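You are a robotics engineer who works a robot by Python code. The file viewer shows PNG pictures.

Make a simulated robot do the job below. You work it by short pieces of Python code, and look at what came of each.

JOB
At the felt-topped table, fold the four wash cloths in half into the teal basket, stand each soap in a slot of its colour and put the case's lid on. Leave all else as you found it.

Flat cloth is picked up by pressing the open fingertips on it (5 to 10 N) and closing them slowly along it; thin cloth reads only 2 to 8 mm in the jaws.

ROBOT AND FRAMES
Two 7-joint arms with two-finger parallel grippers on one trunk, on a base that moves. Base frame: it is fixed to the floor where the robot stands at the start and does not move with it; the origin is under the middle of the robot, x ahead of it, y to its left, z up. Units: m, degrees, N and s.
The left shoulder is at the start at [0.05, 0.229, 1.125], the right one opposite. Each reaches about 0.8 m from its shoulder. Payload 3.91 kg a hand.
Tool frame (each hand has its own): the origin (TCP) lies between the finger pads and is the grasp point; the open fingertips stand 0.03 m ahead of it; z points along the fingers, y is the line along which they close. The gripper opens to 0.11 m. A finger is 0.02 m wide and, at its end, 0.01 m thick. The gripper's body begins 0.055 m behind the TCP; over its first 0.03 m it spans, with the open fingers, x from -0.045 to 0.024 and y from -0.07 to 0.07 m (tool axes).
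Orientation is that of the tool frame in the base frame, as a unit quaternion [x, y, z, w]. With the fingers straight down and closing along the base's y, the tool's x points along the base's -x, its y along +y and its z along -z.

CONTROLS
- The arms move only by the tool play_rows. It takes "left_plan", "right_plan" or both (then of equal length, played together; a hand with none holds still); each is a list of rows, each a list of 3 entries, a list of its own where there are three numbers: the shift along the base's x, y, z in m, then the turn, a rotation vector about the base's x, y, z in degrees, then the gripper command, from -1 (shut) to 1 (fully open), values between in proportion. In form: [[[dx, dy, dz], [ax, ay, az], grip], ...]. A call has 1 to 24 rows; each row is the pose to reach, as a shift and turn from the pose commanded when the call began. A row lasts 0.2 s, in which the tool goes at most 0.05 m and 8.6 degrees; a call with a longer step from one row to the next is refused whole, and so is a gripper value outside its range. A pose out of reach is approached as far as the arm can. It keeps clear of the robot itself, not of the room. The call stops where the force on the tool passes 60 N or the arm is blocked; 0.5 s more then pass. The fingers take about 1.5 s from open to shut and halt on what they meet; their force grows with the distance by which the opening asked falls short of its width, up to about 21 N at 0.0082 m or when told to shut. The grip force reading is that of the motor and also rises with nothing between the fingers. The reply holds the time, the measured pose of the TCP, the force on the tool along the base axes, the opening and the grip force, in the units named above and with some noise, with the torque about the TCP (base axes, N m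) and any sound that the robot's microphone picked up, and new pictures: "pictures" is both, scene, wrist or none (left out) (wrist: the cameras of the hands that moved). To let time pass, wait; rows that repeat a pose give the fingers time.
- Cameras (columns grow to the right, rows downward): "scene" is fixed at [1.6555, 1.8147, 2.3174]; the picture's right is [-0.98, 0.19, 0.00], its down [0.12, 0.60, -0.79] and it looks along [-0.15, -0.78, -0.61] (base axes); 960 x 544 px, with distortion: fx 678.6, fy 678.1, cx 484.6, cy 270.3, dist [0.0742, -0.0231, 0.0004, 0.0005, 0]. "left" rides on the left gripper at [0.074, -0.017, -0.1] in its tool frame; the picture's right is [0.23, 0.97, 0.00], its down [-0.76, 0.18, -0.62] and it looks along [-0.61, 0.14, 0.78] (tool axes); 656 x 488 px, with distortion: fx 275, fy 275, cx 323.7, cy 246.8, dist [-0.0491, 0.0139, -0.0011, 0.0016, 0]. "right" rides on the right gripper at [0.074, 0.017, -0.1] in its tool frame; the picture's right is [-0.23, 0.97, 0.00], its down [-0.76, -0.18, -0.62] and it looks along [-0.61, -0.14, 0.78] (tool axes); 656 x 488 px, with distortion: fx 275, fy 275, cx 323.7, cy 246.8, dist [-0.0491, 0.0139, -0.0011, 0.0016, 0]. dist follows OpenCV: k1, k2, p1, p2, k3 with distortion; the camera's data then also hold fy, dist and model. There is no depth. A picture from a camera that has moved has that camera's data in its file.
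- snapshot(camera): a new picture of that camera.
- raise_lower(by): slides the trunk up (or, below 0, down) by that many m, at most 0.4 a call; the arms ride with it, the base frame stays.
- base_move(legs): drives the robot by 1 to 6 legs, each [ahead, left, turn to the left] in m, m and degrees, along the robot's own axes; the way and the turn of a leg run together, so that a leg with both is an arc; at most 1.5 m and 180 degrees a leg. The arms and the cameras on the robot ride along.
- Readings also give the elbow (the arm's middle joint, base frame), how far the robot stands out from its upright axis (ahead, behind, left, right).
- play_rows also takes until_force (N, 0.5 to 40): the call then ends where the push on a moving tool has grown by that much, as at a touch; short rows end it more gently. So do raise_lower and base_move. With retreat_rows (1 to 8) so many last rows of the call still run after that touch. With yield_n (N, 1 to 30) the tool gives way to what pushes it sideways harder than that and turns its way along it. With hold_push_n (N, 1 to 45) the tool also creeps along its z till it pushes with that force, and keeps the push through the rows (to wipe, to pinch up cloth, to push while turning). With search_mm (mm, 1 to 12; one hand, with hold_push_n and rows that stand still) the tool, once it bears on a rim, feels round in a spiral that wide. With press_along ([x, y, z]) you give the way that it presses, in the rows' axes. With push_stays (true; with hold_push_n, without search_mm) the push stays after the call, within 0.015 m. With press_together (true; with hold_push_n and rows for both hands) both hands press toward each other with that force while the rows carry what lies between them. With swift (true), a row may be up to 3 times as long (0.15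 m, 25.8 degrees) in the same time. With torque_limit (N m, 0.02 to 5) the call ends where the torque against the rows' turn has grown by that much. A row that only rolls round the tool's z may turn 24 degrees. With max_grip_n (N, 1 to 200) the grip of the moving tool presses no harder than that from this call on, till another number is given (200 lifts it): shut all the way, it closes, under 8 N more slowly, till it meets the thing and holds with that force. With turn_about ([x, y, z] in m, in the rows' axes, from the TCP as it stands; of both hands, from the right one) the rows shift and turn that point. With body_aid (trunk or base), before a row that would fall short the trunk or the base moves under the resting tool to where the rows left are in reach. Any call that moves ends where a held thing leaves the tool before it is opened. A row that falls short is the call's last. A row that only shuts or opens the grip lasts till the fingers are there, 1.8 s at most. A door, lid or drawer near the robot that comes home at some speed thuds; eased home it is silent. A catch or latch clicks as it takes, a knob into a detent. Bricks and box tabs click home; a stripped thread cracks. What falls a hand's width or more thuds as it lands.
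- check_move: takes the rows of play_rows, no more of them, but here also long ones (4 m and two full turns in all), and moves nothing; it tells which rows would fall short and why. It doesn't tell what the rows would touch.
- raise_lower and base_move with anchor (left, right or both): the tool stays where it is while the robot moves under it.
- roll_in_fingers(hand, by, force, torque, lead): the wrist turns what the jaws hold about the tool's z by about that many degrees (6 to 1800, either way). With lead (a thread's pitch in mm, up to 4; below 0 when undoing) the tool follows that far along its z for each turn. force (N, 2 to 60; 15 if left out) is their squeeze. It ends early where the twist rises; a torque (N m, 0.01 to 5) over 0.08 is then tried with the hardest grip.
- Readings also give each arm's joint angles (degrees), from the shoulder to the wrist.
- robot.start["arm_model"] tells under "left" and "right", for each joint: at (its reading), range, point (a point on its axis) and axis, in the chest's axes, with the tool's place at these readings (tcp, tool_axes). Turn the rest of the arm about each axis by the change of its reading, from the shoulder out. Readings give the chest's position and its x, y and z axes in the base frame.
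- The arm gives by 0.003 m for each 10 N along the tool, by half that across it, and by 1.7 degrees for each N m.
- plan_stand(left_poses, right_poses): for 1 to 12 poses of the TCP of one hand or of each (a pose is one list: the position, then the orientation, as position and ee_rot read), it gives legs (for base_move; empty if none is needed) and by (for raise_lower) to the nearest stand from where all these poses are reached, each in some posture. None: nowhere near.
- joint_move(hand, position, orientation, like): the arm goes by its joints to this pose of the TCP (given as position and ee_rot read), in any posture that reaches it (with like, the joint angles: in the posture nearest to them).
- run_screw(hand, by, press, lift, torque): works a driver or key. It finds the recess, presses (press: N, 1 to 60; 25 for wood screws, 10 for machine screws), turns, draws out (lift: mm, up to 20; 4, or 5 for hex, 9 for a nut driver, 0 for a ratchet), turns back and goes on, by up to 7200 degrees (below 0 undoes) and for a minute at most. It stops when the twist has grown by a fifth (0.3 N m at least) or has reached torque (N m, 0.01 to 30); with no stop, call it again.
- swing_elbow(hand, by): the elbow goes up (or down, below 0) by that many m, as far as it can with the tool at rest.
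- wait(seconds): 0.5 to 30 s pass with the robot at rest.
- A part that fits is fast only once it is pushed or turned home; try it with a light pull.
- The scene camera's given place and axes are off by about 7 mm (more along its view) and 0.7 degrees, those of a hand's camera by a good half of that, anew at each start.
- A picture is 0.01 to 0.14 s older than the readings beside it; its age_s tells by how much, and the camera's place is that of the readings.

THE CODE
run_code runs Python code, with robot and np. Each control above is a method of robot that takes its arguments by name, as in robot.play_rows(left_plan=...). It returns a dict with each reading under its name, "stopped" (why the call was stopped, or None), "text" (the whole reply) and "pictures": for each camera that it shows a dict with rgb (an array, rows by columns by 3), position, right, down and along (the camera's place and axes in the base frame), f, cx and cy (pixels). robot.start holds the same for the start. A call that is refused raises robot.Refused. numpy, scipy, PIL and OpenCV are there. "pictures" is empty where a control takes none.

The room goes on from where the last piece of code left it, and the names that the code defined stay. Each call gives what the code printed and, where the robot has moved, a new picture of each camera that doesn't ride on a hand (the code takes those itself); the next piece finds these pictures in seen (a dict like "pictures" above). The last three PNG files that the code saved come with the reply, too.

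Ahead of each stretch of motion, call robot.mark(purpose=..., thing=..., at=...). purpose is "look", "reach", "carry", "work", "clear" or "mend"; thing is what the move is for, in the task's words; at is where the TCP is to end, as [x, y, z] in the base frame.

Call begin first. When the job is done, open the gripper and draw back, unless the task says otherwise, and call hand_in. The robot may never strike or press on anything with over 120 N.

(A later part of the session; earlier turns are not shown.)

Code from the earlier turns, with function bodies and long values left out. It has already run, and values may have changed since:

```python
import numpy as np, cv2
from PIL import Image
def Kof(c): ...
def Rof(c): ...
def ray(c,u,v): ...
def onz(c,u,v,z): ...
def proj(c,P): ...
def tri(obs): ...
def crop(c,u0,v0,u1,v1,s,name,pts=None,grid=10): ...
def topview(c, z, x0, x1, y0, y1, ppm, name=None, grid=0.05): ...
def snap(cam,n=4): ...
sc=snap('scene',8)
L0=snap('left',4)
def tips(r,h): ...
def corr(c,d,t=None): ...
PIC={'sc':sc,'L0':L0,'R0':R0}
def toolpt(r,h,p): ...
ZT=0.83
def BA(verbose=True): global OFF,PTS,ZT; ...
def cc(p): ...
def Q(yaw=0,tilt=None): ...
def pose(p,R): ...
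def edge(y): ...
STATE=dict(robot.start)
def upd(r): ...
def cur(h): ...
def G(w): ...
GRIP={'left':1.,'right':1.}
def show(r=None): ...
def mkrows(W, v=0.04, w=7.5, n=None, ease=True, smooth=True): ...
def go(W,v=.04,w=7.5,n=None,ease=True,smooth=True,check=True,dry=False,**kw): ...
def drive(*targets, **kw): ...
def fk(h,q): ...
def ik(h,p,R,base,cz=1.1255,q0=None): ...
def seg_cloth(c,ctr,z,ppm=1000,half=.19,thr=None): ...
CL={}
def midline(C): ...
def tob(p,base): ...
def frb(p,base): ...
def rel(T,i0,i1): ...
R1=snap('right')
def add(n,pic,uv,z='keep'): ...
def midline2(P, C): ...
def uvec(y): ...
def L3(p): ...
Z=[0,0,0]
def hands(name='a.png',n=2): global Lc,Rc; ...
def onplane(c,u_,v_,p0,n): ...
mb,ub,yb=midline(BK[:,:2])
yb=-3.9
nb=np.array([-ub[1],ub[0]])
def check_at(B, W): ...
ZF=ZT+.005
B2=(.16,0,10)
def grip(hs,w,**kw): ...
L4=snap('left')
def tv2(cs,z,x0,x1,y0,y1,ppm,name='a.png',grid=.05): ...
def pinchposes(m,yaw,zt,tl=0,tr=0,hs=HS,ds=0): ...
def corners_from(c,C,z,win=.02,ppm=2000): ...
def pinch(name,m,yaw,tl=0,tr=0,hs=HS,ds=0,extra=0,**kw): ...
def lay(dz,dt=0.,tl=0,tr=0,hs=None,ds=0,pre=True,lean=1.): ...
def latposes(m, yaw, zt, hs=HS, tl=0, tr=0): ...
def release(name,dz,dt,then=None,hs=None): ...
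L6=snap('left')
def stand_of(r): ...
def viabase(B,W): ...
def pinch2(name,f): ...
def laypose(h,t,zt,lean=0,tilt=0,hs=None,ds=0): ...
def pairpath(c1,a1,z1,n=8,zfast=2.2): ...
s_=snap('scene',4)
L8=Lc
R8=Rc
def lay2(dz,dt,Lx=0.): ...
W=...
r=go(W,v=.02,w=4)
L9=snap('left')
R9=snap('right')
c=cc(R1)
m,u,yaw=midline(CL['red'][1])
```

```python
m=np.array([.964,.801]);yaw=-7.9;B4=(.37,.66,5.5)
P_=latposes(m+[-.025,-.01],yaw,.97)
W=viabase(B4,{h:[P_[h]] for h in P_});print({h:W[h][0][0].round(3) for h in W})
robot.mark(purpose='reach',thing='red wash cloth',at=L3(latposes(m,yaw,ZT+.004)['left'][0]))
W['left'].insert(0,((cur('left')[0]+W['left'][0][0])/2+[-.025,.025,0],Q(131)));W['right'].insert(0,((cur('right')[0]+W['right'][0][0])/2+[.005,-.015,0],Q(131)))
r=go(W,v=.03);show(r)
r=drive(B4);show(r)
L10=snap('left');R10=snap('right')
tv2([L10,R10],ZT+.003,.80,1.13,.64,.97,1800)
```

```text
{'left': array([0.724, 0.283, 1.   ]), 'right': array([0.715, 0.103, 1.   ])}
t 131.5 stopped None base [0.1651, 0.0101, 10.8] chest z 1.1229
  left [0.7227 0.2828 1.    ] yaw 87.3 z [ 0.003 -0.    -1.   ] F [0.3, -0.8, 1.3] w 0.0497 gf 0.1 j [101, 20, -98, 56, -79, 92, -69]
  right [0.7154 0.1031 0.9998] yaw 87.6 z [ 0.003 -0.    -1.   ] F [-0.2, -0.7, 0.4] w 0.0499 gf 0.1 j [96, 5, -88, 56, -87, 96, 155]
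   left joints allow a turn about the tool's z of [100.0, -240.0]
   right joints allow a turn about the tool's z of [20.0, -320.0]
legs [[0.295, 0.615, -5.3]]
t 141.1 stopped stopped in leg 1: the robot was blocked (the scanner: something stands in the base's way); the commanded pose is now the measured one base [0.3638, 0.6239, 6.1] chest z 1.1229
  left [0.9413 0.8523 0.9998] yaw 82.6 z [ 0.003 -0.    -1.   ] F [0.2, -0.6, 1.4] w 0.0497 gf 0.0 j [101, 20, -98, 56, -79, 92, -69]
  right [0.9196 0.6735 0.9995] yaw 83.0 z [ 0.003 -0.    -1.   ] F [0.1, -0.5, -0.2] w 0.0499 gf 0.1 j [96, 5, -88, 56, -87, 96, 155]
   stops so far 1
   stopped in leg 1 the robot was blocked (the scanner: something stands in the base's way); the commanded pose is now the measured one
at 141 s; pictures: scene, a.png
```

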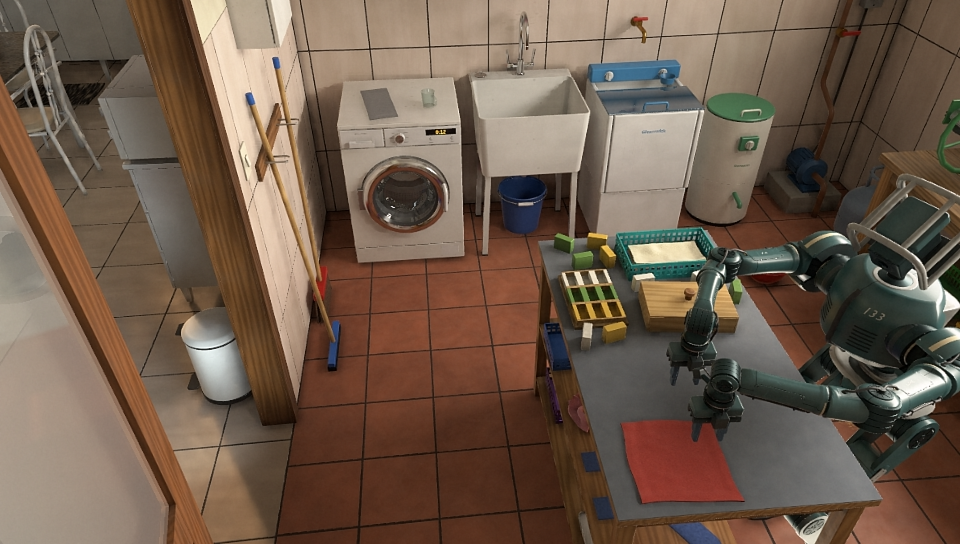

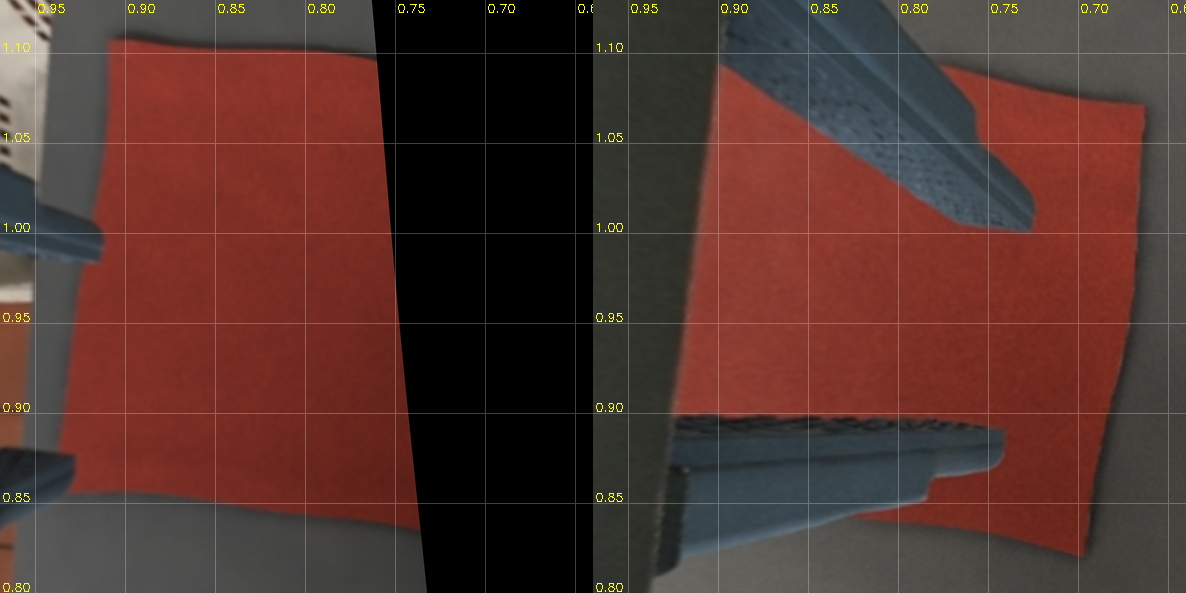

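```python
m=np.array([.962,.803]);yaw=-8.1
for hs_,tr_ in[(.09,0),(.09,6),(.085,0)]:
    W={h:[latposes(m,yaw,z,hs=hs_,tr=tr_)[h] for z in(ZT+.05,ZT-.002)] for h in('left','right')}
    go(W,dry=True)
    b=STATE['robot x, y, heading'];print(ik('left',*W['left'][1],b,1.1229,q0=STATE['left_joint angles']),ik('right',*W['right'][1],b,1.1229,q0=STATE['right_joint angles']))
```

```text
6 rows: every row is in reach
(array([  85.,   15., -101.,   36.,  -83.,   79.,  -83.]), 0.0) (array([ 82., -14., -93.,  23., -92.,  82., 142.]), 0.0)
6 rows: every row is in reach
(array([  85.,   15., -101.,   36.,  -83.,   79.,  -83.]), 0.0) (array([ 81.,  -5., -91.,  37., -91.,  78., 146.]), 0.0)
6 rows: every row is in reach
(array([  85.,   14., -101.,   36.,  -83.,   79.,  -82.]), 0.0) (array([ 82., -16., -93.,  18., -92.,  82., 139.]), 0.0)
at 141 s; pictures: scene
```

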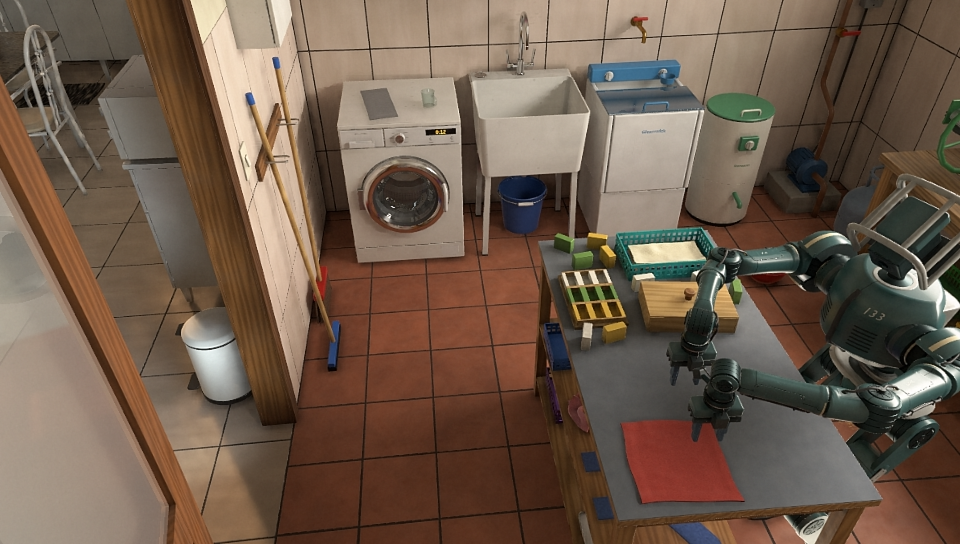

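```python
def pinch2(name,f,N=7):
    Pp=f(ZT+.008);Ph=f(ZT+.05)
    robot.mark(purpose='reach',thing=name,at=L3(Pp['left'][0]))
    r=go({h:[Ph[h]+(G(.05),),Pp[h]+(G(.05),)] for h in Pp},v=.025,w=6);show(r)
    rows=[[Z,Z,G(.05)]]*5+[[Z,Z,G(w)] for w in(.043,.036,.029,.022,.015,0)]+[[Z,Z,-1]]
    robot.mark(purpose='work',thing=name,at=L3(Pp['left'][0]-[0,0,.005]))
    r=upd(robot.play_rows(left_plan=rows,right_plan=rows,hold_push_n=N));GRIP.update(left=-1,right=-1);show(r);return r
r=pinch2('red wash cloth',lambda z:latposes(m,yaw,z),7.5)
hands('b.png')
if min(r['left_width'],r['right_width'])>.003:
    P1=latposes(m+[-.003,0],yaw,.93)
    robot.mark(purpose='carry',thing='red wash cloth',at=L3(P1['left'][0]))
    P2=latposes(m+[-.015,-.005],yaw,.965)
    r=go({h:[P1[h],P2[h]] for h in P1},v=.02);show(r);hands()
```

```text
t 143.1 stopped None base [0.3638, 0.6239, 6.1] chest z 1.123
  left [0.9739 0.8925 0.8568] yaw 82.0 z [ 0.  0. -1.] F [0.1, -0.5, 1.8] w 0.0497 gf 0.1 j [86, 14, -100, 35, -83, 80, -83]
  right [0.9493 0.7139 0.8573] yaw 82.0 z [ 0.003 -0.    -1.   ] F [0.2, -0.8, 0.8] w 0.0499 gf 0.2 j [83, -12, -93, 26, -92, 83, 142]
   left joints allow a turn about the tool's z of [80.0, -250.0]
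   right joints allow a turn about the tool's z of [30.0, -310.0]
   stops so far 1
t 151.5 stopped None base [0.3638, 0.6239, 6.1] chest z 1.123
  left [0.9756 0.8918 0.8553] yaw 81.8 z [ 0.003 -0.    -1.   ] F [1.9, 0.0, 7.1] w 0.0078 gf 7.0 j [85, 13, -100, 34, -83, 80, -84]
  right [0.9493 0.7141 0.8523] yaw 81.9 z [ 0.01   0.004 -1.   ] F [1.8, 0.3, 7.5] w 0.0074 gf 6.2 j [82, -12, -93, 25, -92, 82, 142]
   left_mean force [1.18, -0.44, 7.02]
   right_mean force [0.93, -0.07, 6.93]
   left joints allow a turn about the tool's z of [80.0, -250.0]
   right joints allow a turn about the tool's z of [30.0, -310.0]
   stops so far 1
t 153.8 stopped None base [0.3638, 0.6239, 6.1] chest z 1.1227
  left [0.9584 0.8876 0.9909] yaw 81.9 z [-0.002 -0.004 -1.   ] F [0.3, -1.5, 1.4] w 0.0062 gf 3.6 j [99, 19, -97, 46, -81, 92, -78]
  right [0.9342 0.7087 0.9909] yaw 82.0 z [-0.013 -0.001 -1.   ] F [-0.1, 0.2, -0.1] w 0.0062 gf 3.9 j [96, -6, -88, 38, -87, 96, 149]
   left joints allow a turn about the tool's z of [90.0, -250.0]
   right joints allow a turn about the tool's z of [20.0, -320.0]
   stops so far 1
at 155 s; pictures: scene, b.png, a.png
```

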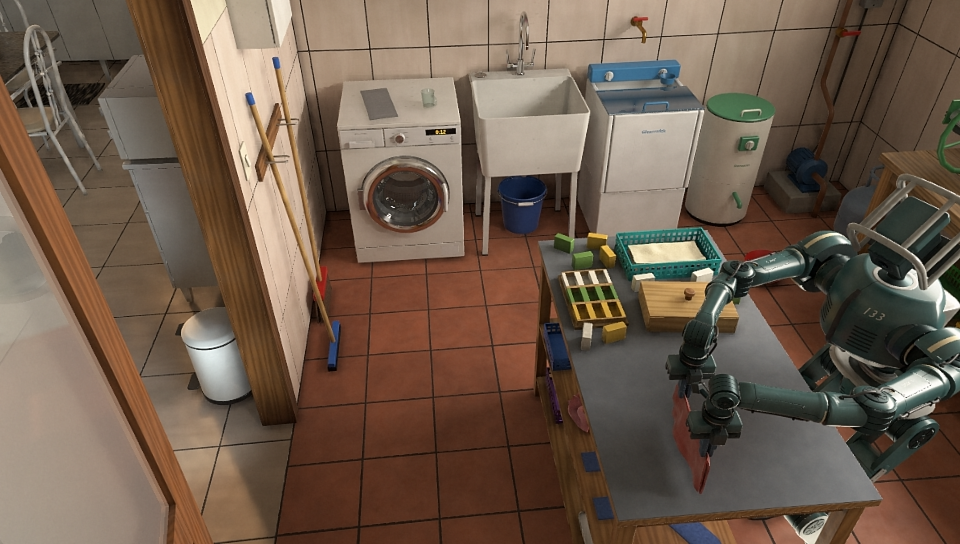

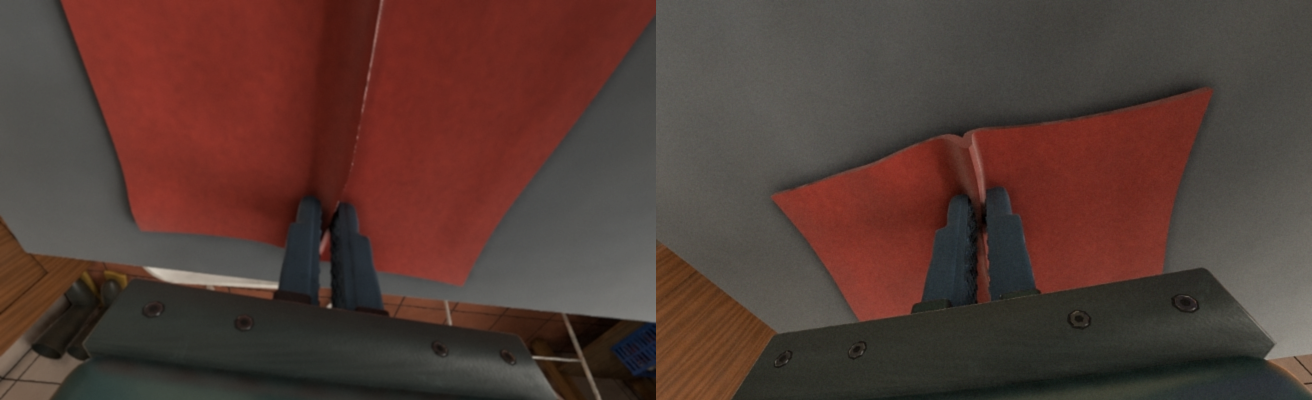

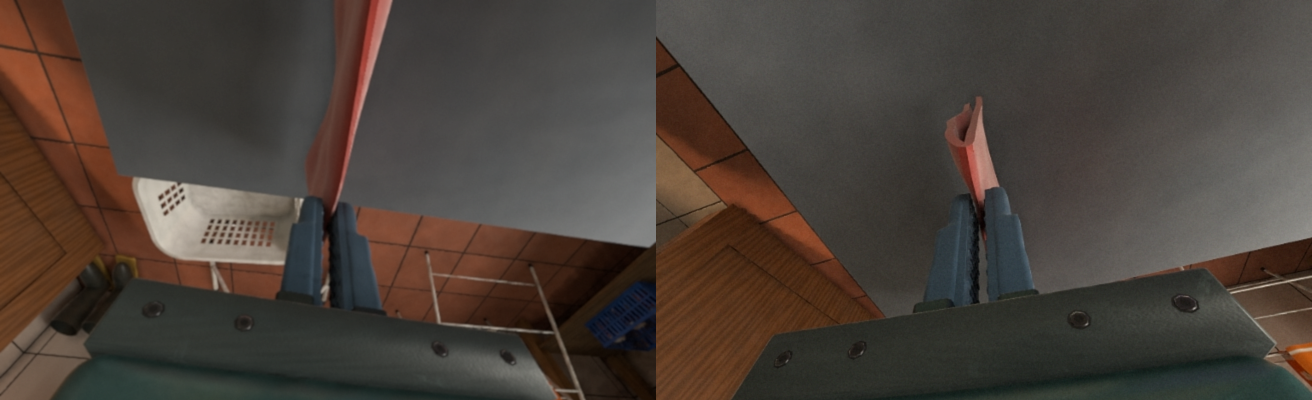

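```python
show()
b=STATE['robot x, y, heading']
c1=frb(tob(np.r_[mb+nb*.01,0],B2),b);a1=yb+b[2]-B2[2];print(c1,a1)
robot.mark(purpose='carry',thing='red wash cloth',at=L3(laypose('left',.045,ZF+.04,15)[0]))
r=go(pairpath(c1,a1,1.08,n=12),v=.022,w=5);show(r)
if not r['stopped']:
    r=drive((.155,-.005,10));show(r)
hands()
s_=snap('scene',4);crop(s_,610,160,750,280,8,'b.png',grid=10)
```

```text
t 153.8 stopped None base [0.3638, 0.6239, 6.1] chest z 1.1227
  left [0.9584 0.8876 0.9909] yaw 81.9 z [-0.002 -0.004 -1.   ] F [0.3, -1.5, 1.4] w 0.0062 gf 3.6 j [99, 19, -97, 46, -81, 92, -78]
  right [0.9342 0.7087 0.9909] yaw 82.0 z [-0.013 -0.001 -1.   ] F [-0.1, 0.2, -0.1] w 0.0062 gf 3.9 j [96, -6, -88, 38, -87, 96, 149]
[0.87307307 0.57514351 0.        ] -7.800000000000001
t 159.7 stopped None base [0.3638, 0.6239, 6.1] chest z 1.1228
  left [0.7841 0.5872 1.0795] yaw 172.2 z [-0.002 -0.006 -1.   ] F [0.2, -1.1, 1.9] w 0.0062 gf 3.1 j [116, -1, -95, 77, -63, 90, 62]
  right [0.9623 0.5633 1.0799] yaw 172.0 z [ 0.006  0.004 -1.   ] F [0.1, -0.8, -0.3] w 0.006 gf 3.4 j [103, 15, -84, 51, -86, 104, 52]
   left joints allow a turn about the tool's z of [240.0, -140.0]
   right joints allow a turn about the tool's z of [120.0, -220.0]
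   stops so far 1
legs [[-0.295, -0.594, 3.9]]
t 165.8 stopped None base [0.1572, -0.0102, 10.5] chest z 1.1226
  left [ 0.58   -0.0167  1.0796] yaw 176.4 z [-0.002 -0.006 -1.   ] F [0.4, -1.2, 1.9] w 0.0062 gf 3.3 j [116, -1, -95, 77, -63, 90, 62]
  right [ 0.7593 -0.0276  1.0797] yaw 176.2 z [ 0.006  0.006 -1.   ] F [-0.2, -0.5, 0.0] w 0.006 gf 3.4 j [103, 15, -84, 51, -86, 104, 52]
   stops so far 1
at 167 s; pictures: scene, a.png, b.png
```

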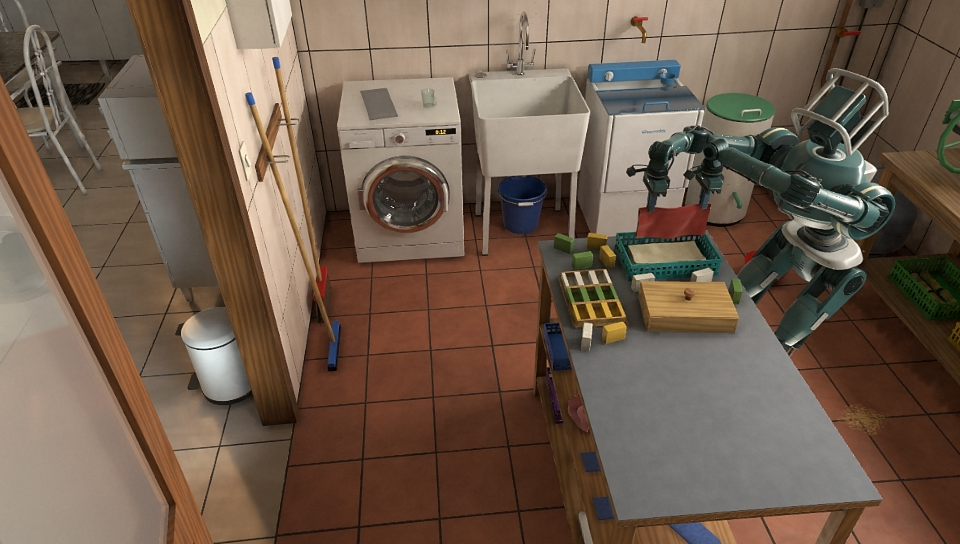

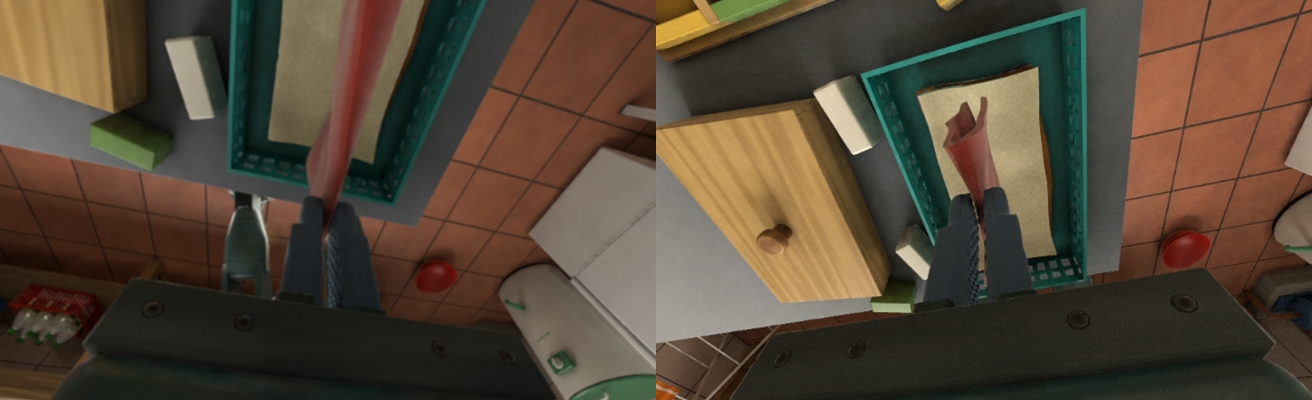

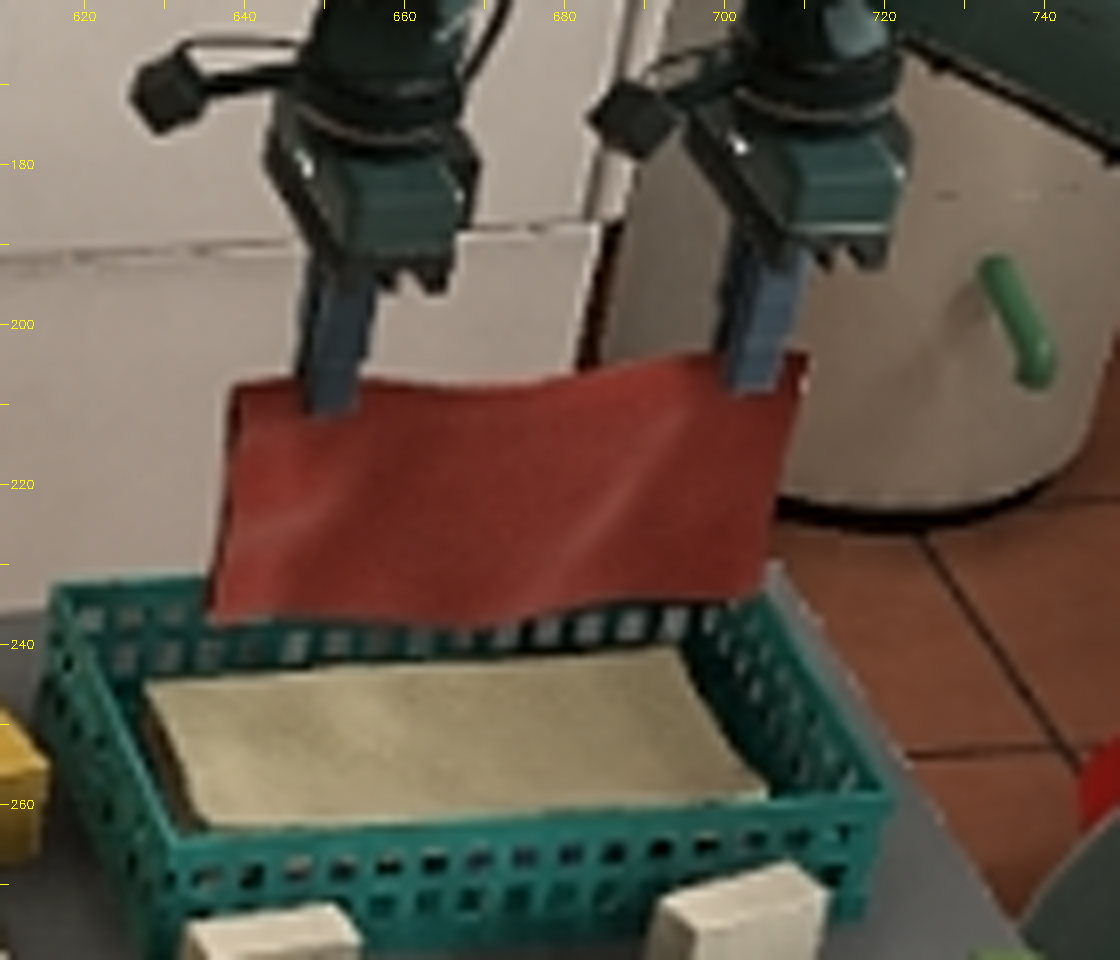

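```python
L11=Lc;R11=Rc;PIC['L11']=L11;PIC['R11']=R11
t1=tri([(cc(s_),627.5,245),(cc(Rc),381.5,67.5)]);t2=tri([(cc(s_),693.5,240.5),(cc(Lc),373,164)]);t3=tri([(cc(Lc),269,140),(cc(s_),705.5,258.5)]);print(t1,t2,t3)
dz=float(np.clip(np.mean([t1[0][2],t2[0][2]])-ZF,.024,.032));print(dz)
HS=.0908
r=lay2(dz,.003,.004);show(r)
hands()
```

```text
(array([ 0.78832016, -0.0971471 ,  0.85455005]), [0.0004, 0.0004]) (array([ 0.54088939, -0.08577288,  0.85160153]), [0.0023, 0.0023]) (array([0.55380163, 0.04132027, 0.86364896]), [0.002, 0.002])
0.028992795137679495
t 173.6 stopped None base [0.1572, -0.0104, 10.5] chest z 1.1228
  left [0.5838 0.0376 0.8954] yaw 176.1 z [-0.024 -0.294 -0.955] F [1.1, -1.5, 2.3] w 0.006 gf 2.9 j [95, 17, -105, 94, -76, 62, 57]
  right [0.7647 0.0252 0.8962] yaw 175.8 z [-0.016 -0.286 -0.958] F [-1.0, -1.2, 0.5] w 0.006 gf 3.4 j [87, -9, -97, 23, -97, 97, 46]
   left joints allow a turn about the tool's z of [230.0, -150.0]
   right joints allow a turn about the tool's z of [120.0, -210.0]
   stops so far 1
at 174 s; pictures: scene, a.png
```

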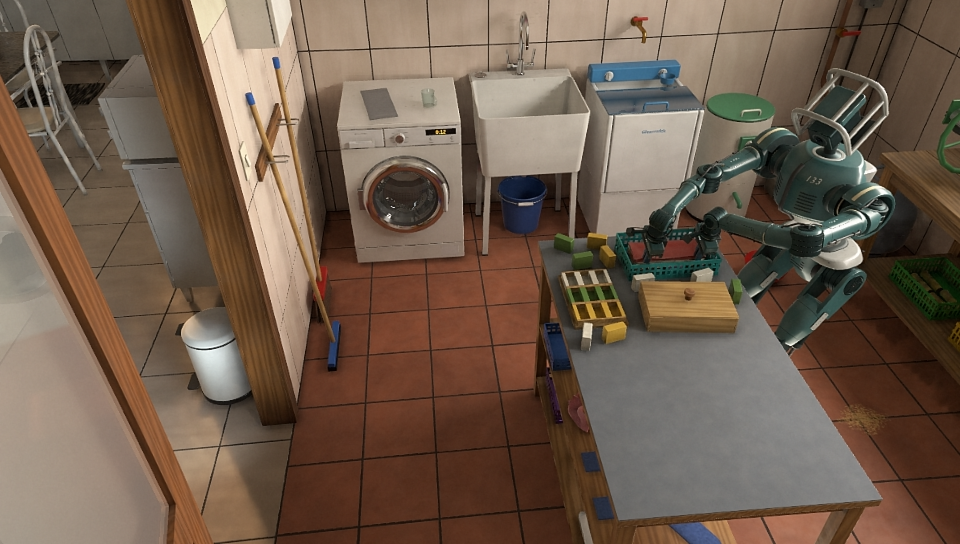

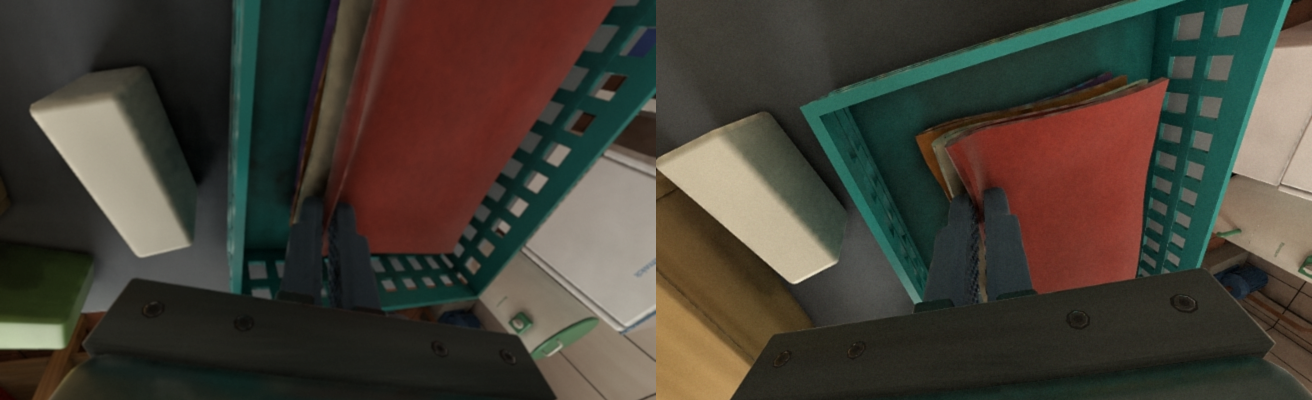

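```python
HS=.09
for a,b_ in[((731,278.3),(181,301)),((739.5,278.5),(181,301)),((742,291),(140,313)),((733.5,291.5),(125,301)),((731,278.3),(167,289))]:
    print(tri([(cc(sc),*a),(cc(R1),*b_)]))
SO={'G1':[(554.5,236),(558,232.7),(573.7,238.5),(570,242)],'G2':[(573,254),(590,250.5),(593,254.5),(575,258)],
'Y1':[(587.5,236),(589,232.5),(606.7,234.5),(606,238.5)],'Y2':[(600,245.7),(606,244.5),(615.3,255),(609,256.5)],
'W1':[(632.7,275),(651,272.5),(655,277),(635.5,279.5)],'W2':[(692,272),(708,267.3),(713,271),(697,275.7)],
'G3':[(731,278.3),(739.5,278.5),(742,291),(733.5,291.5)],'W3':[(583.7,322.3),(592.3,323),(590.7,337.7),(582,336.7)],'Y3':[(603,326),(622,321),(626.3,326.5),(606.5,331)]}
def rectfit(P):
    P=np.array(P)[:,:2];e1=(P[1]-P[0]+P[2]-P[3])/2;e2=(P[3]-P[0]+P[2]-P[1])/2
    if np.linalg.norm(e2)>np.linalg.norm(e1): e1,e2=e2,e1
    a=np.degrees(np.arctan2(e1[1],e1[0]));a=(a+90)%180-90
    return P.mean(0).round(4),round(a,1),round(np.linalg.norm(e1),4),round(np.linalg.norm(e2),4)
SOAP={}
for k,v in SO.items():
    SOAP[k]=rectfit([onz(cc(sc),*p,.871) for p in v]);print(k,SOAP[k])
print('case',rectfit([onz(cc(sc),*p,.85) for p in[(561.3,271.5),(605.5,268.5),(625.3,316),(577,320)]]))
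print('lid',rectfit([onz(cc(sc),*p,.8845) for p in[(724.3,281.8),(738.2,316.3),(649.5,315.5),(640.5,281)]]))
tv2([L4,L11,L8],.871,.47,.67,.06,.27,2200,'a.png',grid=.02)
tv2([R1,L3,L6] if 'L3' in dir() else [R1,PIC['L3'],L6],.871,.47,.67,.06,.27,2200,'b.png',grid=.02)
```

```text
(array([0.5084693, 0.1674346, 0.8731511]), [0.0112, 0.0112])
(array([0.4957626 , 0.17804658, 0.8726475 ]), [0.0008, 0.0008])
(array([0.51851158, 0.24161414, 0.8730211 ]), [0.0006, 0.0006])
(array([0.54343993, 0.23621715, 0.87054929]), [0.0006, 0.0006])
(array([0.52047801, 0.17090065, 0.87213092]), [0.001, 0.001])
G1 (array([ 1.0111, -0.1631]), np.float64(-45.1), np.float64(0.0661), np.float64(0.0266))
G2 (array([ 0.973 , -0.0493]), np.float64(8.0), np.float64(0.068), np.float64(0.0248))
Y1 (array([ 0.8868, -0.1535]), np.float64(-22.7), np.float64(0.0665), np.float64(0.0253))
Y2 (array([ 0.879 , -0.0564]), np.float64(-80.0), np.float64(0.069), np.float64(0.0246))
W1 (array([0.805 , 0.1074]), np.float64(1.7), np.float64(0.068), np.float64(0.0258))
W2 (array([0.5985, 0.1182]), np.float64(13.4), np.float64(0.0662), np.float64(0.0238))
G3 (array([0.5188, 0.2055]), np.float64(70.4), np.float64(0.0691), np.float64(0.0281))
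W3 (array([1.0724, 0.3347]), np.float64(68.9), np.float64(0.0675), np.float64(0.0266))
Y3 (array([0.9837, 0.3327]), np.float64(9.2), np.float64(0.0674), np.float64(0.0256))
case (array([0.9954, 0.1405]), np.float64(86.4), np.float64(0.2536), np.float64(0.1582))
lid (array([0.714 , 0.2581]), np.float64(-10.6), np.float64(0.2751), np.float64(0.173))
Traceback (most recent call last):
  File "code40", line 20, in <module>
    tv2([R1,L3,L6] if 'L3' in dir() else [R1,PIC['L3'],L6],.871,.47,.67,.06,.27,2200,'b.png',grid=.02)
    ~~~^^^^^^^^^^^^^^^^^^^^^^^^^^^^^^^^^^^^^^^^^^^^^^^^^^^^^^^^^^^^^^^^^^^^^^^^^^^^^^^^^^^^^^^^^^^^^^^
  File "code23", line 5, in tv2
    for c in cs: topview(cc(c),z,x0,x1,y0,y1,ppm,'_t.png',grid=grid);out.append(np.array(Image.open('_t.png')))
                         ~~^^^
  File "code5", line 69, in cc
    def cc(p): return corr(p,CAL[p['name']])
                                 ~^^^^^^^^
TypeError: 'function' object is not subscriptable
at 174 s; pictures: a.png, _t.png
```

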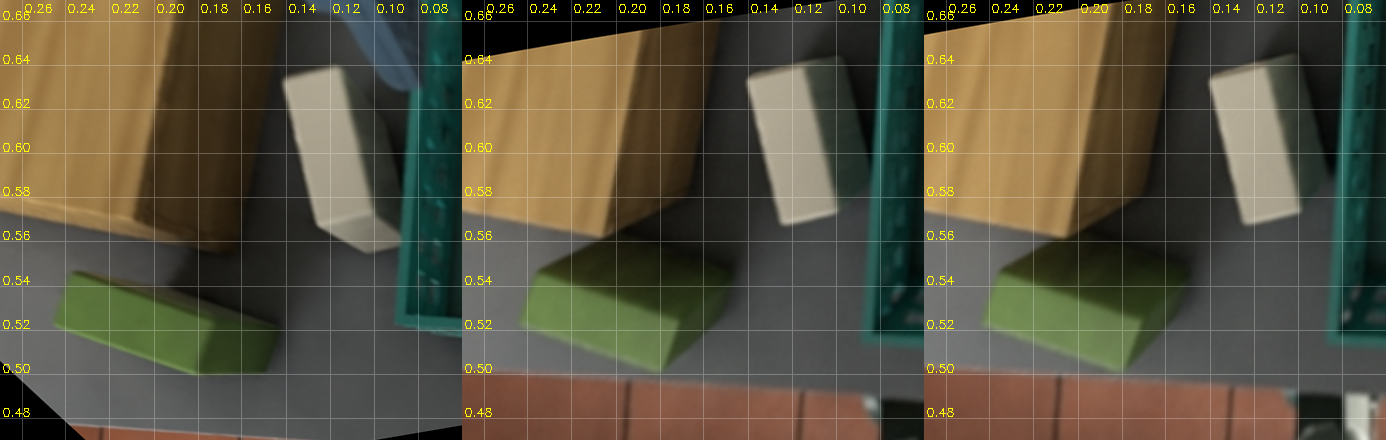

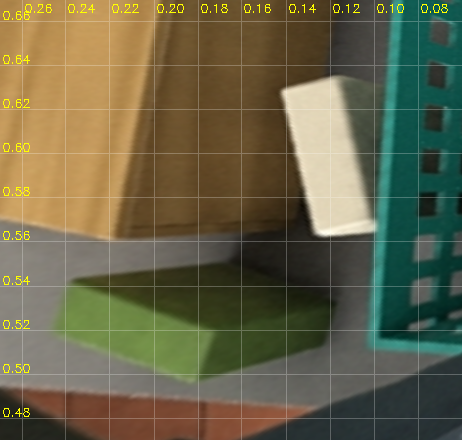

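```python
robot.mark(purpose='clear',thing='red wash cloth',at=L3(laypose('left',.04,.97)[0]))
r=grip(['left','right'],.024)
W={h:[laypose(h,.053,ZF+.069,10)+(G(.026),),laypose(h,.05,ZF+.1,3)+(G(.03),)] for h in('left','right')}
W['left']+=[([.555,.12,.975],Q(125),G(.037)),([.5235,.208,.955],Q(71),G(.04))]
W['right']+=[([.75,.01,.985],Q(183),G(.035)),([.735,0.0,1.0],Q(190),G(.037))]
robot.mark(purpose='reach',thing='green soap',at=[.5235,.208,.883])
r=go(W,v=.022,w=7);show(r)
L12=snap('left');R12=snap('right')
tv2([R12],ZF+.04,.49,.86,-.14,.11,2000,'a.png')
tv2([L12],.873,.47,.61,.14,.28,5000,'b.png',grid=.01)
Image.fromarray(np.hstack([L12['rgb'][:400],R12['rgb'][:400]])).save('c.png')
```

```text
t 178.7 stopped None base [0.1572, -0.0104, 10.5] chest z 1.1223
  left [0.5228 0.2084 0.9551] yaw 71.2 z [ 0.002 -0.006 -1.   ] F [0.4, -0.5, 1.2] w 0.04 gf 0.1 j [104, 43, -102, 115, -82, 83, -48]
  right [ 7.3550e-01 -3.0000e-04  1.0002e+00] yaw -170.0 z [ 0.002 -0.004 -1.   ] F [0.0, -1.1, 0.2] w 0.038 gf 0.0 j [95, 16, -86, 62, -88, 97, 47]
   left joints allow a turn about the tool's z of [120.0, -220.0]
   right joints allow a turn about the tool's z of [120.0, -210.0]
   stops so far 1
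at 179 s; pictures: scene, a.png, b.png, c.png
```

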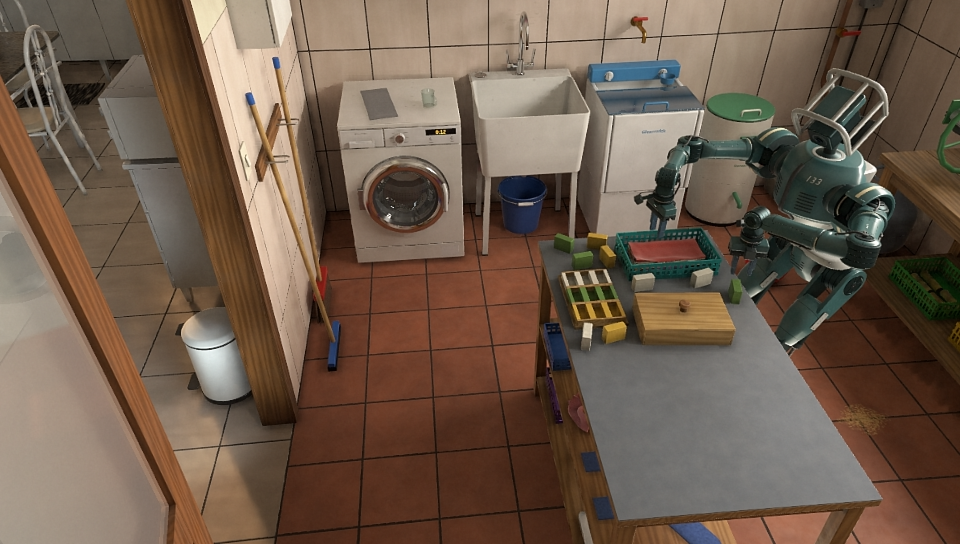

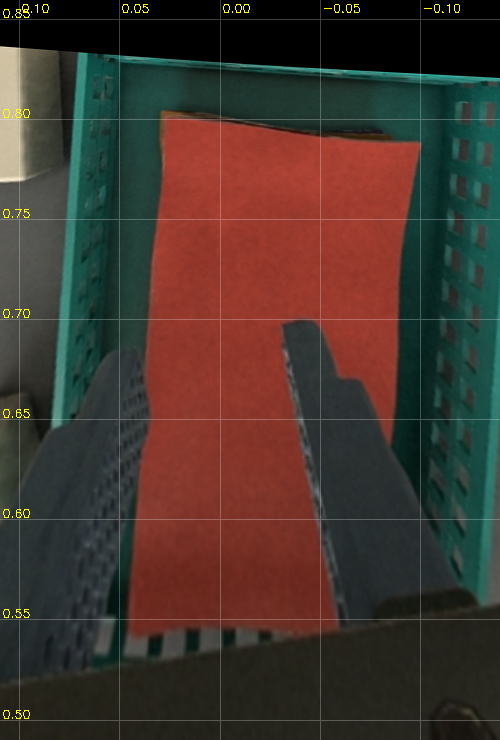

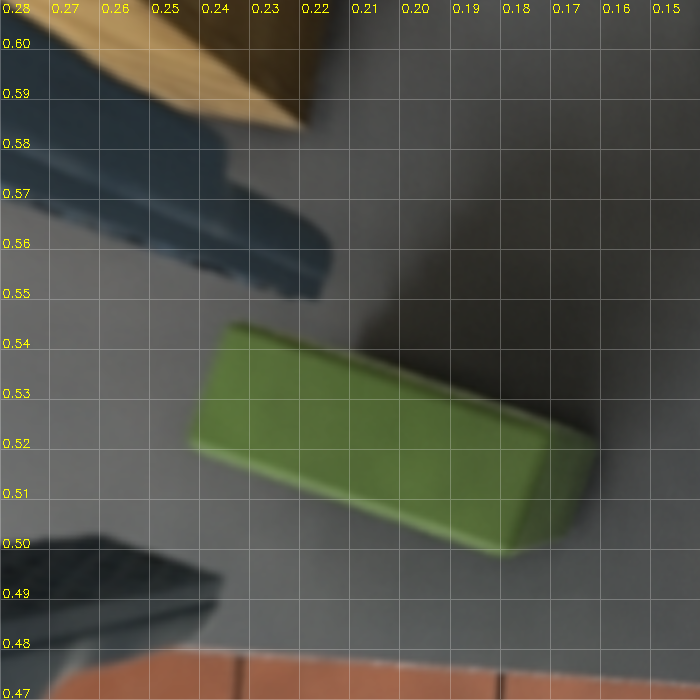

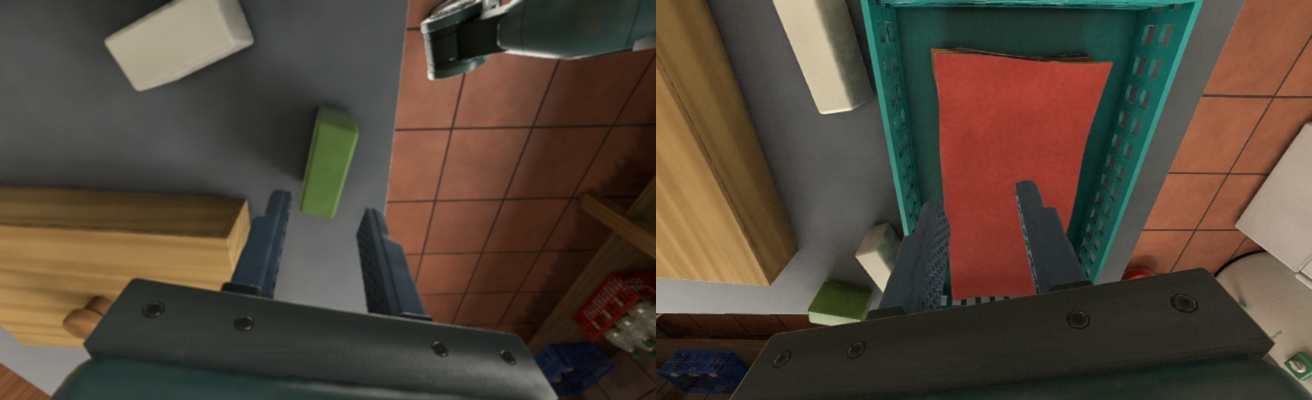

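```python
print(r['text'])
s12=snap('scene',6)
a=crop(sc,530,215,770,360,5,'a.png',grid=10);b_=crop(s12,530,215,770,360,5,'b.png',grid=10)
d=np.abs(s12['rgb'].astype(int)-sc['rgb'].astype(int)).max(2);Image.fromarray(np.clip(d*3,0,255).astype(np.uint8)).save('c.png')
```

```text
t: 178.7
left_position: [0.5228, 0.2084, 0.9551]
left_ee_rot: [-0.582, 0.813, -0.003, -0.001]
left_wrist_force: [0.4, -0.5, 1.2]
left_wrist_torque: [0.06, 0.07, -0.01]
left_width: 0.04
left_gripper_force: 0.1
left_joint angles: [104.0, 42.8, -102.0, 115.3, -81.7, 83.2, -48.5]
left_elbow: [0.358, 0.4591, 1.176]
right_position: [0.7355, -0.0003, 1.0002]
right_ee_rot: [0.996, 0.087, 0.001, 0.002]
right_wrist_force: [0.0, -1.1, 0.2]
right_wrist_torque: [0.13, 0.03, 0.0]
right_width: 0.038
right_gripper_force: 0.0
right_joint angles: [95.3, 16.3, -85.9, 62.4, -88.3, 97.3, 47.0]
right_elbow: [0.5561, -0.238, 1.1521]
left joints allow a turn about the tool's z of: [120.0, -220.0]
right joints allow a turn about the tool's z of: [120.0, -210.0]
trunk travel left (down, up): [-0.343, 0.16]
robot x, y, heading: [0.1572, -0.0104, 10.5]
stands out: [0.67, 0.3, 0.49, 0.36]
chest position: [0.156, -0.0115, 1.1223]
chest axes: [[0.9829, 0.1842, 0.0], [-0.1842, 0.9829, 0.0], [0.0, 0.0, 1.0]]
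stops so far: 1
at 179 s; pictures: a.png, b.png, c.png
```

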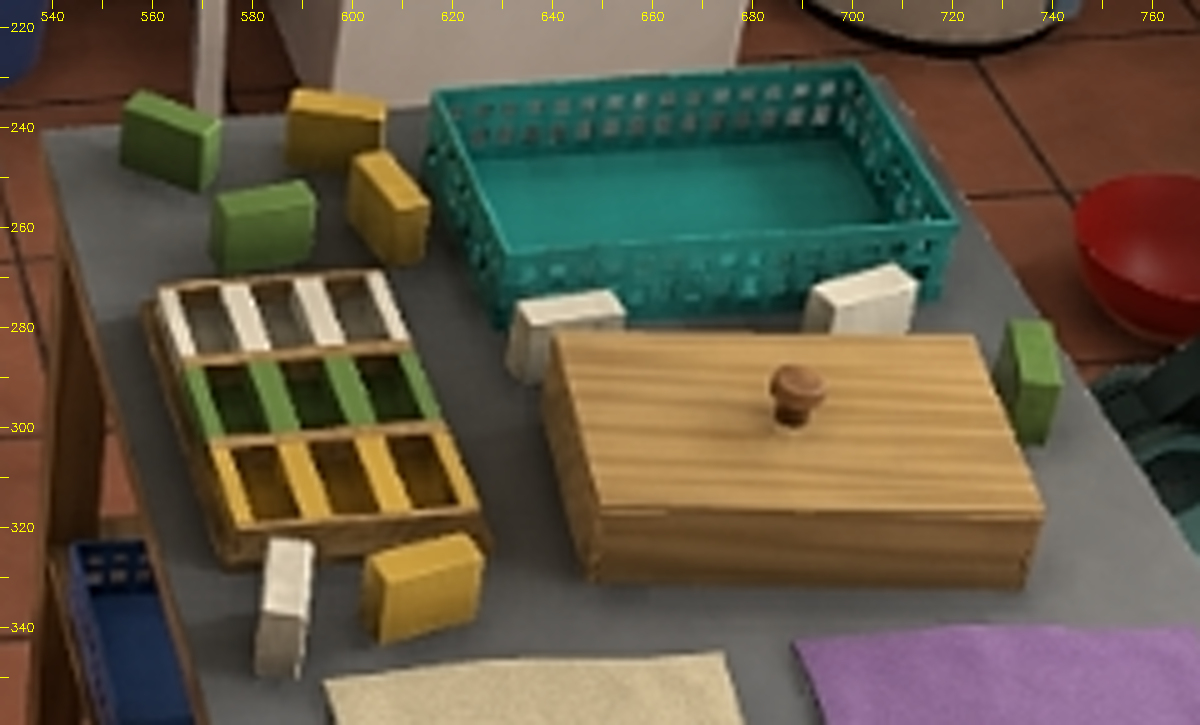

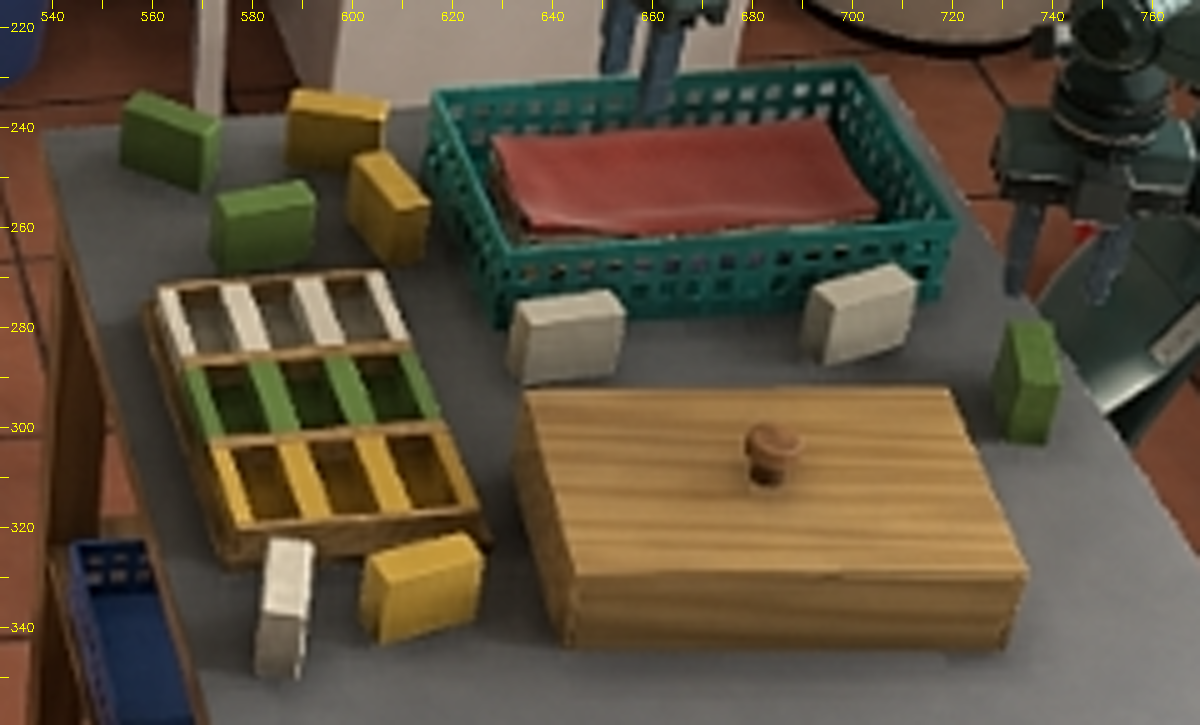

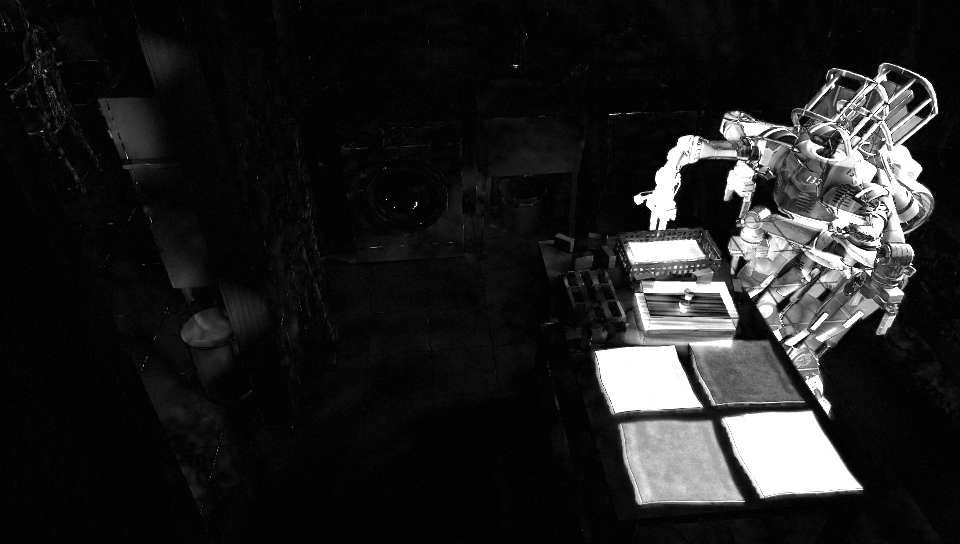

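```python
print('lid',rectfit([onz(cc(s12),*p,.8845) for p in[(719,292.3),(735.3,328.3),(644.5,328.8),(634.3,292.8)]]))
ZG=.883
def take(h,name,xy,yaw,w=.04,z=ZG):
    robot.mark(purpose='reach',thing=name,at=L3(np.r_[xy,z]))
    r=go({h:[(np.r_[xy,z+.028],Q(yaw),G(w)),(np.r_[xy,z],Q(yaw),G(w))]},v=.016,w=5)
    if r['stopped']: return r
    r=grip([h],0);show(r);return r
r=take('left','green soap',[.522,.206],71.3)
Lg=snap('left')
if .02<r['left_width']<.03:
    robot.mark(purpose='carry',thing='green soap',at=[.47,.27,.99])
    r=go({'left':[([.522,.206,.94],Q(71.3)),([.49,.25,.985],Q(85)),([.47,.29,.99],Q(100))],
          'right':[([.72,.015,.995],Q(191)),([.66,.08,.975],Q(193)),([.606,.1215,.955],Q(193))]},v=.02);show(r)
    R13=snap('right');L13=snap('left')
    tv2([R13],.873,.54,.68,.05,.19,5000,'b.png',grid=.01)
    Image.fromarray(np.hstack([L13['rgb'][:400],R13['rgb'][:400]])).save('c.png')
```

```text
lid (array([0.7526, 0.3106]), np.float64(-9.3), np.float64(0.2757), np.float64(0.173))
t 181.1 stopped None base [0.1572, -0.0104, 10.5] chest z 1.1193
  left [0.5226 0.2052 0.8838] yaw 71.2 z [-0.006  0.005 -1.   ] F [0.0, -0.6, 0.9] w 0.0276 gf 20.8 j [98, 41, -108, 114, -90, 76, -46]
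  right [7.357e-01 2.000e-04 9.994e-01] yaw -170.0 z [ 0.002 -0.004 -1.   ] F [0.1, -0.9, 0.1] w 0.038 gf 0.1 j [96, 16, -86, 62, -88, 98, 47]
   left_mean force [0.01, -0.72, 1.15]
   right_mean force [0.07, -0.89, 0.22]
   left joints allow a turn about the tool's z of [120.0, -220.0]
   stops so far 1
t 184.2 stopped None base [0.1572, -0.0104, 10.5] chest z 1.1233
  left [0.4691 0.2898 0.9898] yaw 99.7 z [ 0.008  0.001 -1.   ] F [0.4, -0.9, 0.5] w 0.0274 gf 20.9 j [111, 62, -102, 125, -79, 89, -29]
  right [0.6051 0.1216 0.9545] yaw -166.8 z [ 0.001  0.006 -1.   ] F [0.5, -0.9, 0.4] w 0.038 gf 0.1 j [91, 5, -87, 78, -90, 93, 71]
   left joints allow a turn about the tool's z of [140.0, -200.0]
   right joints allow a turn about the tool's z of [100.0, -240.0]
   stops so far 1
at 184 s; pictures: scene, b.png, c.png
```

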